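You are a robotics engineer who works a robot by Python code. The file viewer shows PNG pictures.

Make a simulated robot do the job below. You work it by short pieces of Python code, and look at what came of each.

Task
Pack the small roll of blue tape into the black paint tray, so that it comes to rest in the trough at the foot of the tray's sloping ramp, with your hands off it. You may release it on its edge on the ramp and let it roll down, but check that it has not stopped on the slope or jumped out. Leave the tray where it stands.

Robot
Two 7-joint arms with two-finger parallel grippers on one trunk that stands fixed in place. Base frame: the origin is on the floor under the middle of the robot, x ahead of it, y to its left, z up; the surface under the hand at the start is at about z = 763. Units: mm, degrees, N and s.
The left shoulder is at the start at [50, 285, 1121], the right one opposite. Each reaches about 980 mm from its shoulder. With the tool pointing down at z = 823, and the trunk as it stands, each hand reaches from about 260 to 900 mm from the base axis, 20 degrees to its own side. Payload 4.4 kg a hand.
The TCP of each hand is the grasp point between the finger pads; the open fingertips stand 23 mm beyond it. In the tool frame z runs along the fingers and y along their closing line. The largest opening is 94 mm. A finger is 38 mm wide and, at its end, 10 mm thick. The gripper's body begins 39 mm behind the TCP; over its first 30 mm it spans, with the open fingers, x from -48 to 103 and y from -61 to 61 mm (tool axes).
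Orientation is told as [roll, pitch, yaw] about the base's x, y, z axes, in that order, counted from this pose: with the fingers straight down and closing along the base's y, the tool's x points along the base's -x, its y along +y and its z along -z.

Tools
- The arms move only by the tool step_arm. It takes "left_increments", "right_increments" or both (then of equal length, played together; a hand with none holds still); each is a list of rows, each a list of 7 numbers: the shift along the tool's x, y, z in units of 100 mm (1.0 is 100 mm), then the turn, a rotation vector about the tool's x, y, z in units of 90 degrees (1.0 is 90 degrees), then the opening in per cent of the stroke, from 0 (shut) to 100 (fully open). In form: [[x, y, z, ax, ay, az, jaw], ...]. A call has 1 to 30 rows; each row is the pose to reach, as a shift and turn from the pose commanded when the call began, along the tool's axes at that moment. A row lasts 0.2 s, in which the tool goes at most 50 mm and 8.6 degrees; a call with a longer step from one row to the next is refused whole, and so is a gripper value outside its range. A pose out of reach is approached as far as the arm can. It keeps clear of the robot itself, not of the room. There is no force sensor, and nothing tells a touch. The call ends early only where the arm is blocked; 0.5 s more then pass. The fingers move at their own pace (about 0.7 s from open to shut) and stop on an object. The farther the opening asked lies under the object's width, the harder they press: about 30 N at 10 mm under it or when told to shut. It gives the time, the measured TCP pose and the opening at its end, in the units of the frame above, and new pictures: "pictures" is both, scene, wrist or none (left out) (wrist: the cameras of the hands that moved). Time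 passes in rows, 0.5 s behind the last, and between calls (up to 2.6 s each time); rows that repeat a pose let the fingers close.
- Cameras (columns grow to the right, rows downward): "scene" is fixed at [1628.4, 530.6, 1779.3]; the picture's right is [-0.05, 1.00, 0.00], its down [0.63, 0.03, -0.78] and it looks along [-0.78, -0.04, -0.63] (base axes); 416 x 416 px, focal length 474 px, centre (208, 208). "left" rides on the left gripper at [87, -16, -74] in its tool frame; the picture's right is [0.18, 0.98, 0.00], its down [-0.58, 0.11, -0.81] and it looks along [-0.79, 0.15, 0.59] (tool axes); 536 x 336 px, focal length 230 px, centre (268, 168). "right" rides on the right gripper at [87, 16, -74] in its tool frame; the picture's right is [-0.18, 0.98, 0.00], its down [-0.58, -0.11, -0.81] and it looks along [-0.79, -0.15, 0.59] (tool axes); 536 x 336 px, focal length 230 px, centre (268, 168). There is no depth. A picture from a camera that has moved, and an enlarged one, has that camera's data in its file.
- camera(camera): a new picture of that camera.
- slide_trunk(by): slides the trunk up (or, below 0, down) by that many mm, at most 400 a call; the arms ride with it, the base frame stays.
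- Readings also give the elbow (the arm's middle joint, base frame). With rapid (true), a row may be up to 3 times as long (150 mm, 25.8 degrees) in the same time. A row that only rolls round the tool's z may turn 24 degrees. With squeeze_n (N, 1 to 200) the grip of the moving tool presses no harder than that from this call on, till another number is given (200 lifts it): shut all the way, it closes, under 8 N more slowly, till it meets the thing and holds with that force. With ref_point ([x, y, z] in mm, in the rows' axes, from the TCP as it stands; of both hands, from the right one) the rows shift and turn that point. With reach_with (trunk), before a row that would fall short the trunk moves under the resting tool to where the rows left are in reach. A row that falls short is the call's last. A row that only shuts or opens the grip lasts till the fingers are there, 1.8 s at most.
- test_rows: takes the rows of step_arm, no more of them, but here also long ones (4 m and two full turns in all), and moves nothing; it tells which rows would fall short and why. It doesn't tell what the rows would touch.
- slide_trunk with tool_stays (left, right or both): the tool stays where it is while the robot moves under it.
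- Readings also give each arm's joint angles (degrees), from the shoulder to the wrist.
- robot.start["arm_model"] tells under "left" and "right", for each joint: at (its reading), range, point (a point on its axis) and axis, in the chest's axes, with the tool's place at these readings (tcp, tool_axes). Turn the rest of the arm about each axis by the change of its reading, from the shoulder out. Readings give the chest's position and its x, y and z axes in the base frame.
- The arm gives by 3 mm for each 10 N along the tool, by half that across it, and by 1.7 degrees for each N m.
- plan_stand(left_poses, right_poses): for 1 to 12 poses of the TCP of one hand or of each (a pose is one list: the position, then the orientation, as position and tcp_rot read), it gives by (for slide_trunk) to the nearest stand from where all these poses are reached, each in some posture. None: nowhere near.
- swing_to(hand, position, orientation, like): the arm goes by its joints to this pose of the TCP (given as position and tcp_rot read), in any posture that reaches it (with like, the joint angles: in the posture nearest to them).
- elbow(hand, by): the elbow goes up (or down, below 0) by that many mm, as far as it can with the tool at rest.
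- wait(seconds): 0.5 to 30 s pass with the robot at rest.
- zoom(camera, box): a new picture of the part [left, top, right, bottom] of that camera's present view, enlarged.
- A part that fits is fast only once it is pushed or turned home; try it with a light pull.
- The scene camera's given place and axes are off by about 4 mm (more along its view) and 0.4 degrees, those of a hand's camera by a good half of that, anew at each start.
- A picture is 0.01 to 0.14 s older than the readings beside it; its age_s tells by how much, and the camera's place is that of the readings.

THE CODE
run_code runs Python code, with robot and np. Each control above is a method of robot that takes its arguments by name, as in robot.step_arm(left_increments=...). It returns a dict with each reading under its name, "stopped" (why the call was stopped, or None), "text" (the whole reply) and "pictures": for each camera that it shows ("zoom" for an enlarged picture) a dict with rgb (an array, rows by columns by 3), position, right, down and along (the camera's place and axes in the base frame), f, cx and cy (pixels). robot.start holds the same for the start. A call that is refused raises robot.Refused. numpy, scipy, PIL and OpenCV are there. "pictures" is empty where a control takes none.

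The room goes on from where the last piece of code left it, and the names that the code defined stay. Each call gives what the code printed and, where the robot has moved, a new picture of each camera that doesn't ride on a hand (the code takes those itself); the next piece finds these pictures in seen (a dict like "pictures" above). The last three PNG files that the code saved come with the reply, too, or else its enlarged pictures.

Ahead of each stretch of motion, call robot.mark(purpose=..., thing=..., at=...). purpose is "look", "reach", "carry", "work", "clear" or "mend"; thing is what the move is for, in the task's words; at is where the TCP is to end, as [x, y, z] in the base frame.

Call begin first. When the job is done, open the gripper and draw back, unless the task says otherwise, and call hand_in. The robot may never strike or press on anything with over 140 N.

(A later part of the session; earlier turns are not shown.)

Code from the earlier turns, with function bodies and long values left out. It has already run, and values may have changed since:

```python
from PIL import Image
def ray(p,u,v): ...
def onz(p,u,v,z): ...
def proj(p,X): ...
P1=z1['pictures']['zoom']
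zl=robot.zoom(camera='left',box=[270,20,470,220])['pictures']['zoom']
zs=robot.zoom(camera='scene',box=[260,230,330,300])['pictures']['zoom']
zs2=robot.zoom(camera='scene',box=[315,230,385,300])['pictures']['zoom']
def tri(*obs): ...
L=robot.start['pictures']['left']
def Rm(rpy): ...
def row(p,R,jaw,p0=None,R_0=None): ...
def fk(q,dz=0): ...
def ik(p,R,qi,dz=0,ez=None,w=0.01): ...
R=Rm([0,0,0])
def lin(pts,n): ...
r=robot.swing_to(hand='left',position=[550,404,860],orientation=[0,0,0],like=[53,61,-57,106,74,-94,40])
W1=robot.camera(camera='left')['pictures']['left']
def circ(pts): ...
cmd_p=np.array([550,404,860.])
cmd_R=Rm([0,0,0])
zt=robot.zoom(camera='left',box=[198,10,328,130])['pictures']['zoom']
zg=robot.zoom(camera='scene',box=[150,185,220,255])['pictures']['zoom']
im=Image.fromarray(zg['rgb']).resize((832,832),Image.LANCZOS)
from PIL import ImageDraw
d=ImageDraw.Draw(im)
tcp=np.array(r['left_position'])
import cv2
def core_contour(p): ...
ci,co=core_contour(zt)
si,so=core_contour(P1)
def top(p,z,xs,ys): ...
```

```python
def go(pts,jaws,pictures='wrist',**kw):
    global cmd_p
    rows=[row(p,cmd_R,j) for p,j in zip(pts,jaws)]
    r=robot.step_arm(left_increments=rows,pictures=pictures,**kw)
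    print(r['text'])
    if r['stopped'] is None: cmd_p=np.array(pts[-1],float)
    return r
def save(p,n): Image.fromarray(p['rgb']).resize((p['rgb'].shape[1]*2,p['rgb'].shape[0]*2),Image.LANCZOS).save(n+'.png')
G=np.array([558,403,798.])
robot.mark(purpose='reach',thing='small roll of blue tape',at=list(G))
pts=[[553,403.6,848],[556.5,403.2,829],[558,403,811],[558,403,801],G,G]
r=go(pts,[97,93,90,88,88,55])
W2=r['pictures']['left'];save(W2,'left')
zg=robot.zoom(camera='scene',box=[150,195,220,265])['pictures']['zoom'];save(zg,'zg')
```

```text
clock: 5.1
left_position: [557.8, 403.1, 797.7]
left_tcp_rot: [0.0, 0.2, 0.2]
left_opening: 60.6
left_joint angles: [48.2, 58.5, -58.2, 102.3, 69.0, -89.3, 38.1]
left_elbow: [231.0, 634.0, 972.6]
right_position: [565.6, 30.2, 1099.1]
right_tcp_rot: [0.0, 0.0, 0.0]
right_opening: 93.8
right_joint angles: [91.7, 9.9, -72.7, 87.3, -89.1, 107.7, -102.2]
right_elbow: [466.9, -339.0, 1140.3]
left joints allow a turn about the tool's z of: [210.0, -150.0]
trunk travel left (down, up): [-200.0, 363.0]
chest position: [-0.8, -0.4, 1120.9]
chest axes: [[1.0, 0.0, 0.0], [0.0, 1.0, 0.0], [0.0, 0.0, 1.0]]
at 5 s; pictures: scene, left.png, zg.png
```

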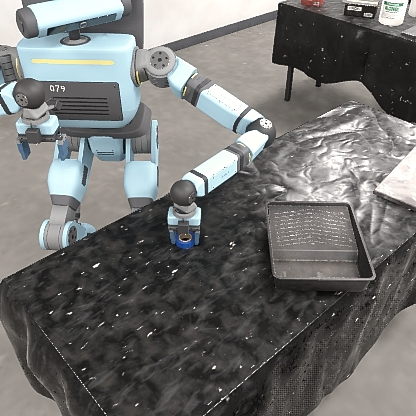

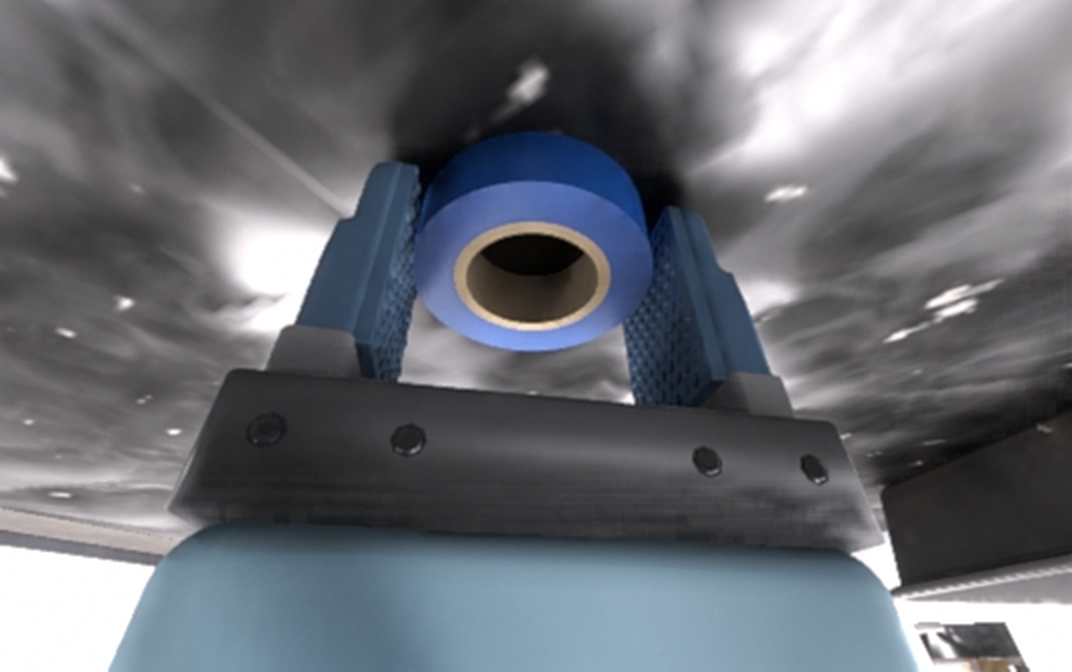

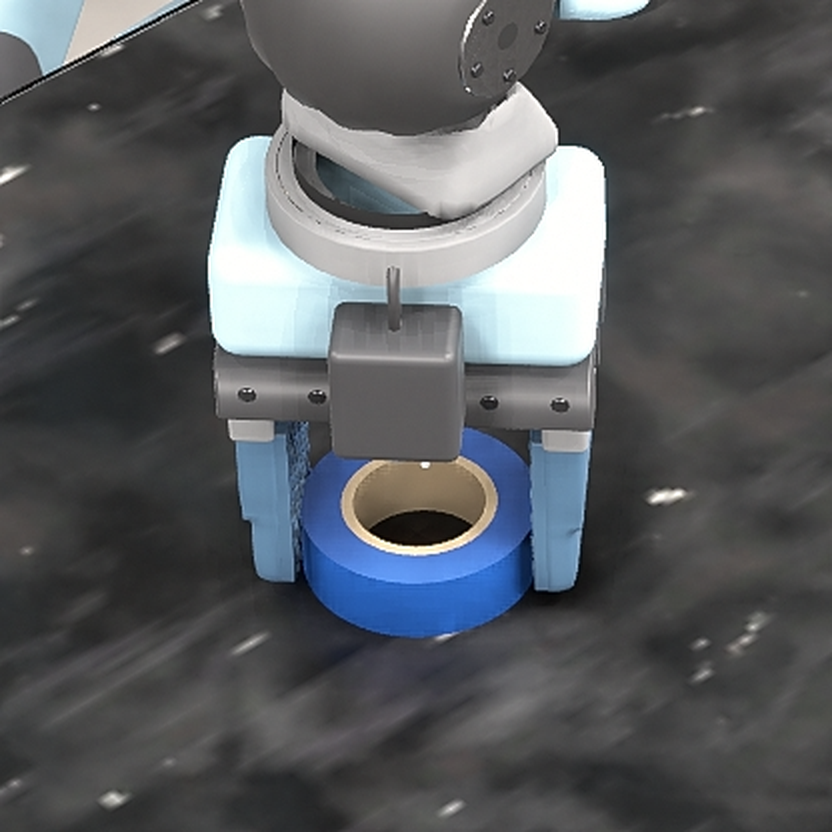

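```python
from scipy.interpolate import CubicSpline, PchipInterpolator
def curve(way,n):
    way=np.array(way,float);s=np.r_[0,np.cumsum(np.linalg.norm(np.diff(way,axis=0),axis=1))]
    c=PchipInterpolator(s,way);D=c(np.linspace(0,s[-1],2000));l=np.r_[0,np.cumsum(np.linalg.norm(np.diff(D,axis=0),axis=1))]
    t=np.arange(1,n+1)/n; t=0.35*t+0.65*(1-np.cos(np.pi*t))/2
    return [np.array([np.interp(x*l[-1],l,D[:,k]) for k in range(3)]) for x in t]
pts=curve([G,[559,406,825],[572,450,872],[615,590,893],[665,725,888],[680,765,868]],15)
print(np.array(pts),np.linalg.norm(np.diff(np.vstack([G,pts]),axis=0),axis=1).max())
t=robot.test_rows(left_increments=[row(p,cmd_R,55) for p in pts+[[680,765,830],[680,765,802]]])['text'];print(t)
if 'every row' in t:
    robot.mark(purpose='carry',thing='small roll of blue tape',at=[680,765,803])
    r=go(pts,[55]*len(pts))
    W3=r['pictures']['left'];save(W3,'left')
    zg=robot.zoom(camera='scene',box=[260,195,370,305])['pictures']['zoom'];save(zg,'zg')
```

```text
[[558.3 403.8 811.2]
 [559.5 407.5 830.1]
 [563.4 420.7 850.7]
 [570.  443.2 869. ]
 [579.3 474.4 879. ]
 [589.7 509.4 886.1]
 [601.  546.5 890.9]
 [613.1 584.2 893. ]
 [625.9 621.2 892.8]
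 [638.8 656.  891.9]
 [650.9 687.8 890.6]
 [661.5 715.8 888.7]
 [670.1 738.6 884.1]
 [676.  754.4 874.9]
 [680.  765.  868. ]] 39.72222531914489
every row is in reach
clock: 8.6
left_position: [679.3, 763.7, 869.3]
left_tcp_rot: [0.0, 0.2, 0.2]
left_opening: 60.6
left_joint angles: [70.1, 51.2, -54.5, 33.8, 66.8, -90.4, -21.1]
left_elbow: [313.7, 602.0, 1036.4]
right_position: [565.6, 30.3, 1099.2]
right_tcp_rot: [0.0, 0.0, 0.0]
right_opening: 93.8
right_joint angles: [91.8, 9.9, -72.6, 87.3, -89.0, 107.7, -102.2]
right_elbow: [466.9, -339.0, 1140.3]
left joints allow a turn about the tool's z of: [150.0, -190.0]
trunk travel left (down, up): [-200.0, 363.0]
chest position: [0.0, 0.4, 1120.3]
chest axes: [[1.0, 0.0, 0.0001], [0.0, 1.0, -0.0001], [-0.0001, 0.0001, 1.0]]
at 9 s; pictures: scene, left.png, zg.png
```

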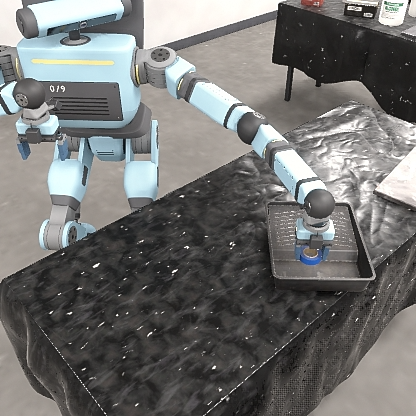

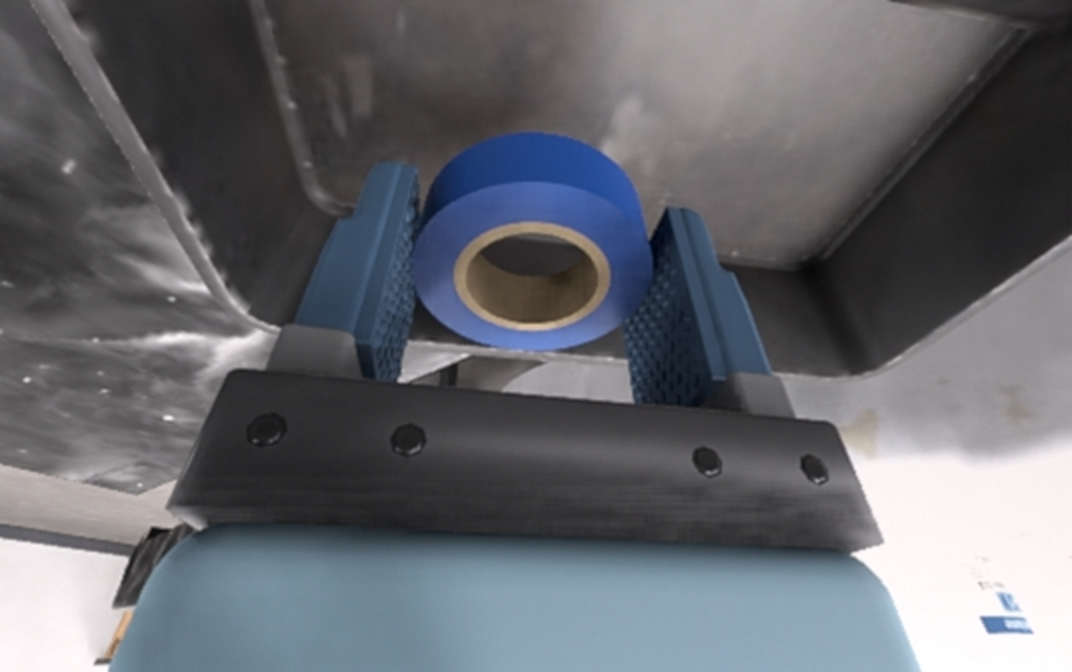

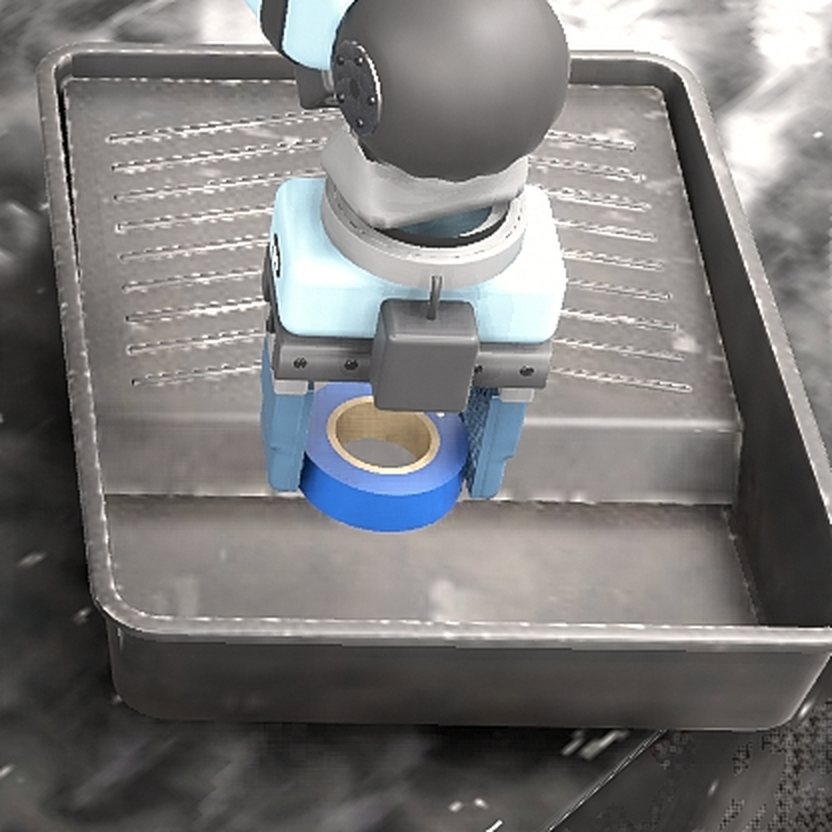

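```python
print(tri((zs,690/2,497/2),(W3,632/2,98/2)),tri((zs,297/2,492/2),(W3,355/2,55/2)),tri((zs2,484/2,378/2),(W3,1027/2,30/2)))
for z in (770,774,778):
    print(z,'far floor edge',onz(W3,535/2,240/2,z),onz(W3,770/2,268/2,z),'L:',onz(zl,295/2,508/2,z),onz(zl,425/2,519/2,z),'left edge',onz(W3,283/2,100/2,z),'right',onz(W3,900/2,165/2,z))
for z in (830,835): print(z,'far rim inner',onz(W3,440/2,342/2,z),onz(W3,610/2,357/2,z),'left rim inner',onz(W3,130/2,110/2,z))
for z in (790,800): print(z,'ramp edge',onz(W3,900/2,3/2,z),onz(W3,1000/2,18/2,z))
```

```text
(array([668.4, 799.1, 775.3]), [0.3, 0.3]) (array([672. , 703.2, 776.3]), [1.1, 1.1]) (array([623.3, 915.3, 776.8]), [0.4, 0.4])
770 far floor edge [746.3 777.7 770. ] [742.2 904.2 770. ] L: [753.2 697.6 770. ] [748.8 797.  770. ] left edge [696.  671.8 770. ] right [676.2 922.1 770. ]
774 far floor edge [742.8 777.  774. ] [738.8 900.6 774. ] L: [747.9 695.7 774. ] [743.5 793.9 774. ] left edge [693.6 673.6 774. ] right [674.3 918.1 774. ]
778 far floor edge [739.2 776.4 778. ] [735.3 897.  778. ] L: [742.5 693.7 778. ] [738.2 790.7 778. ] left edge [691.2 675.4 778. ] right [672.4 914.1 778. ]
830 far rim inner [757.  738.6 830. ] [754.6 813.4 830. ] left rim inner [670.2 660.1 830. ]
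835 far rim inner [749.8 739.1 835. ] [747.5 810.5 835. ] left rim inner [666.8 664.  835. ]
790 ramp edge [622. 860. 790.] [619.7 891.7 790. ]
800 ramp edge [620.1 852.8 800. ] [618.  882.4 800. ]
at 9 s; pictures: none, as the robot has not moved
```

```python
Pl=np.array([682,765,801.])
robot.mark(purpose='carry',thing='small roll of blue tape',at=list(Pl))
pts=[[680.5,765,857],[681.5,765,838],[682,765,820],[682,765,808],[682,765,803],Pl]
r=go(pts,[55]*len(pts))
W4=r['pictures']['left'];save(W4,'left')
zg=robot.zoom(camera='scene',box=[275,225,355,305])['pictures']['zoom'];save(zg,'zg')
```

```text
clock: 10.1
left_position: [682.2, 765.1, 801.2]
left_tcp_rot: [0.0, 0.2, 0.2]
left_opening: 60.6
left_joint angles: [67.1, 46.8, -53.6, 25.2, 66.2, -84.0, -25.1]
left_elbow: [330.4, 581.5, 1013.4]
right_position: [565.7, 30.2, 1099.1]
right_tcp_rot: [0.0, 0.0, 0.0]
right_opening: 93.8
right_joint angles: [91.8, 9.9, -72.6, 87.3, -89.0, 107.7, -102.2]
right_elbow: [466.9, -339.0, 1140.3]
left joints allow a turn about the tool's z of: [140.0, -200.0]
trunk travel left (down, up): [-200.0, 363.0]
chest position: [0.2, 0.2, 1120.3]
chest axes: [[1.0, 0.0, -0.0001], [0.0, 1.0, 0.0001], [0.0001, -0.0001, 1.0]]
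at 10 s; pictures: scene, left.png, zg.png
```

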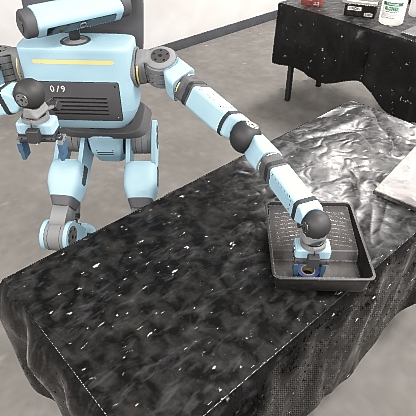

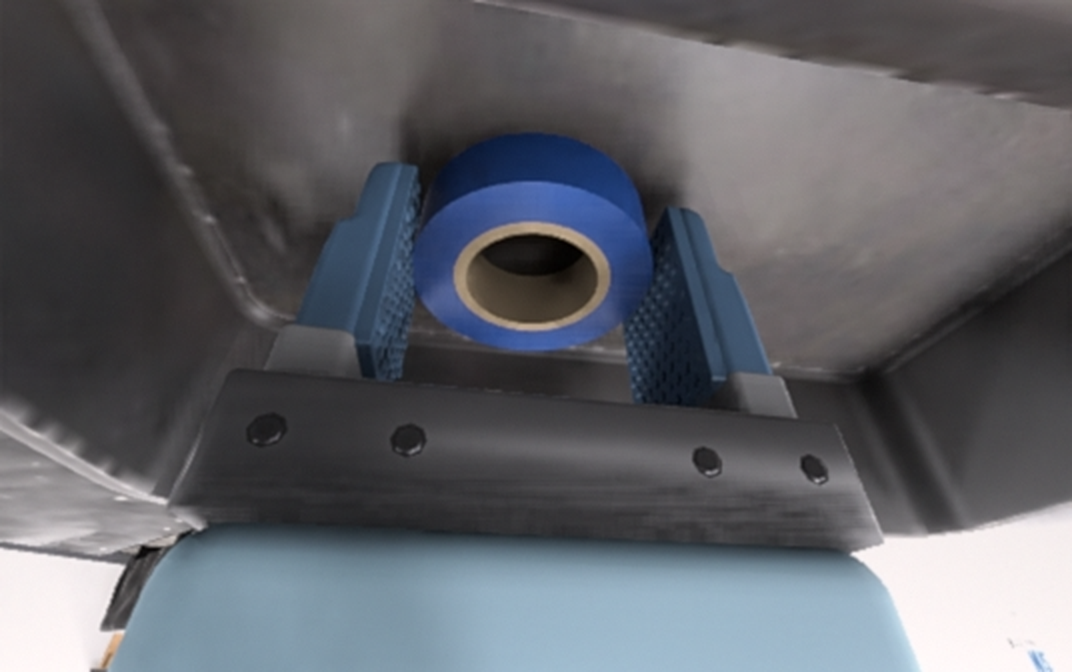

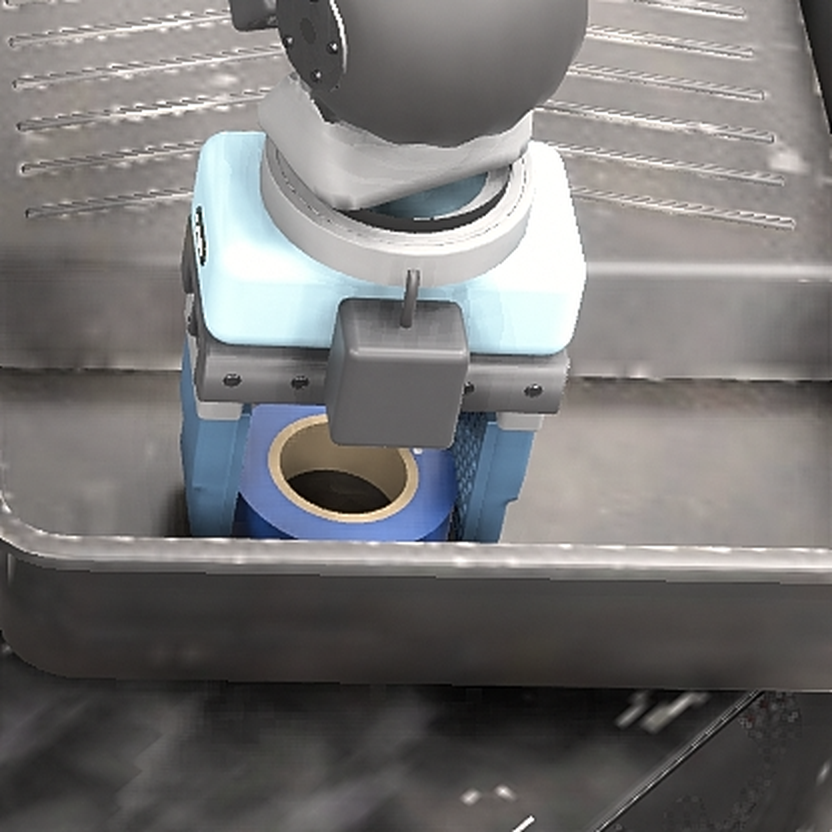

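```python
E=[590,670,970]
up=curve([Pl,[682,765,840],[672,756,885],[635,718,935],E],9)
pts=[Pl]+up
jaws=[88]+[88,88,88,94,100,100,100,100,100]
t=robot.test_rows(left_increments=[row(p,cmd_R,j) for p,j in zip(pts,jaws)])['text'];print(t,np.array(up))
if 'every row' in t:
    robot.mark(purpose='clear',thing='small roll of blue tape',at=E)
    r=go(pts,jaws)
    W5=r['pictures']['left'];save(W5,'left')
    zg=robot.zoom(camera='scene',box=[250,180,390,320])['pictures']['zoom'];save(zg,'zg')
```

```text
every row is in reach [[682.  765.  814.7]
 [682.  765.  837.1]
 [678.1 761.5 865.9]
 [666.9 751.1 896.1]
 [648.9 732.5 920.5]
 [629.7 712.5 940.2]
 [612.4 694.1 955.2]
 [598.6 679.3 964.9]
 [590.  670.  970. ]]
clock: 12.8
left_position: [587.9, 670.2, 968.4]
left_tcp_rot: [0.3, -0.2, 0.4]
left_opening: 94.1
left_joint angles: [63.8, 70.4, -52.1, 78.2, 78.6, -100.8, 4.0]
left_elbow: [195.0, 675.2, 1059.5]
right_position: [565.6, 30.3, 1099.2]
right_tcp_rot: [0.0, 0.0, 0.0]
right_opening: 93.8
right_joint angles: [92.0, 9.8, -72.5, 87.2, -88.9, 107.9, -102.2]
right_elbow: [468.1, -337.9, 1137.2]
left joints allow a turn about the tool's z of: [170.0, -170.0]
trunk travel left (down, up): [-200.0, 363.0]
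chest position: [0.3, -0.0, 1116.8]
chest axes: [[1.0, 0.0, 0.0], [0.0, 1.0, 0.0], [0.0, 0.0, 1.0]]
at 13 s; pictures: scene, left.png, zg.png
```

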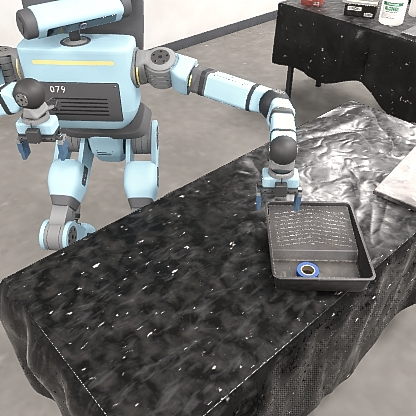

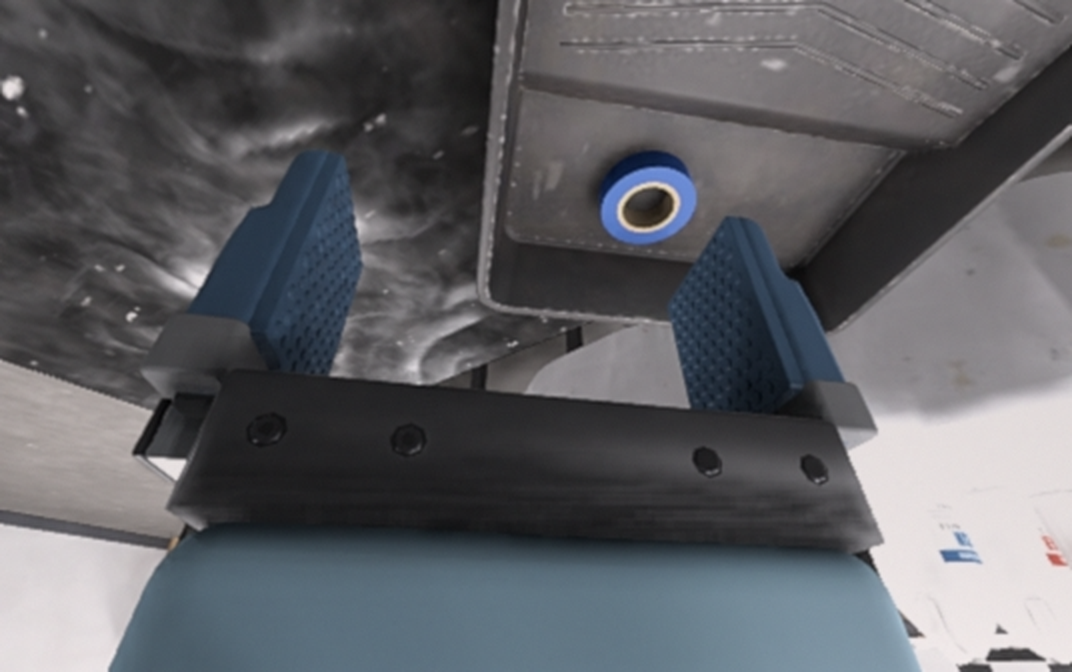

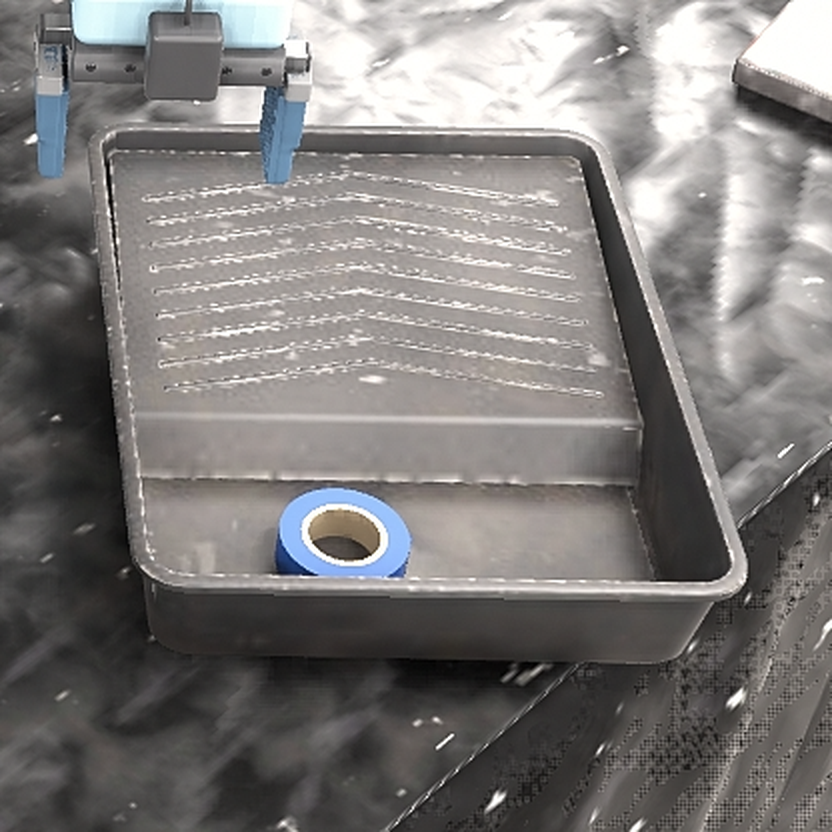

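Request:
hand_in()

```text
Handed in.
```

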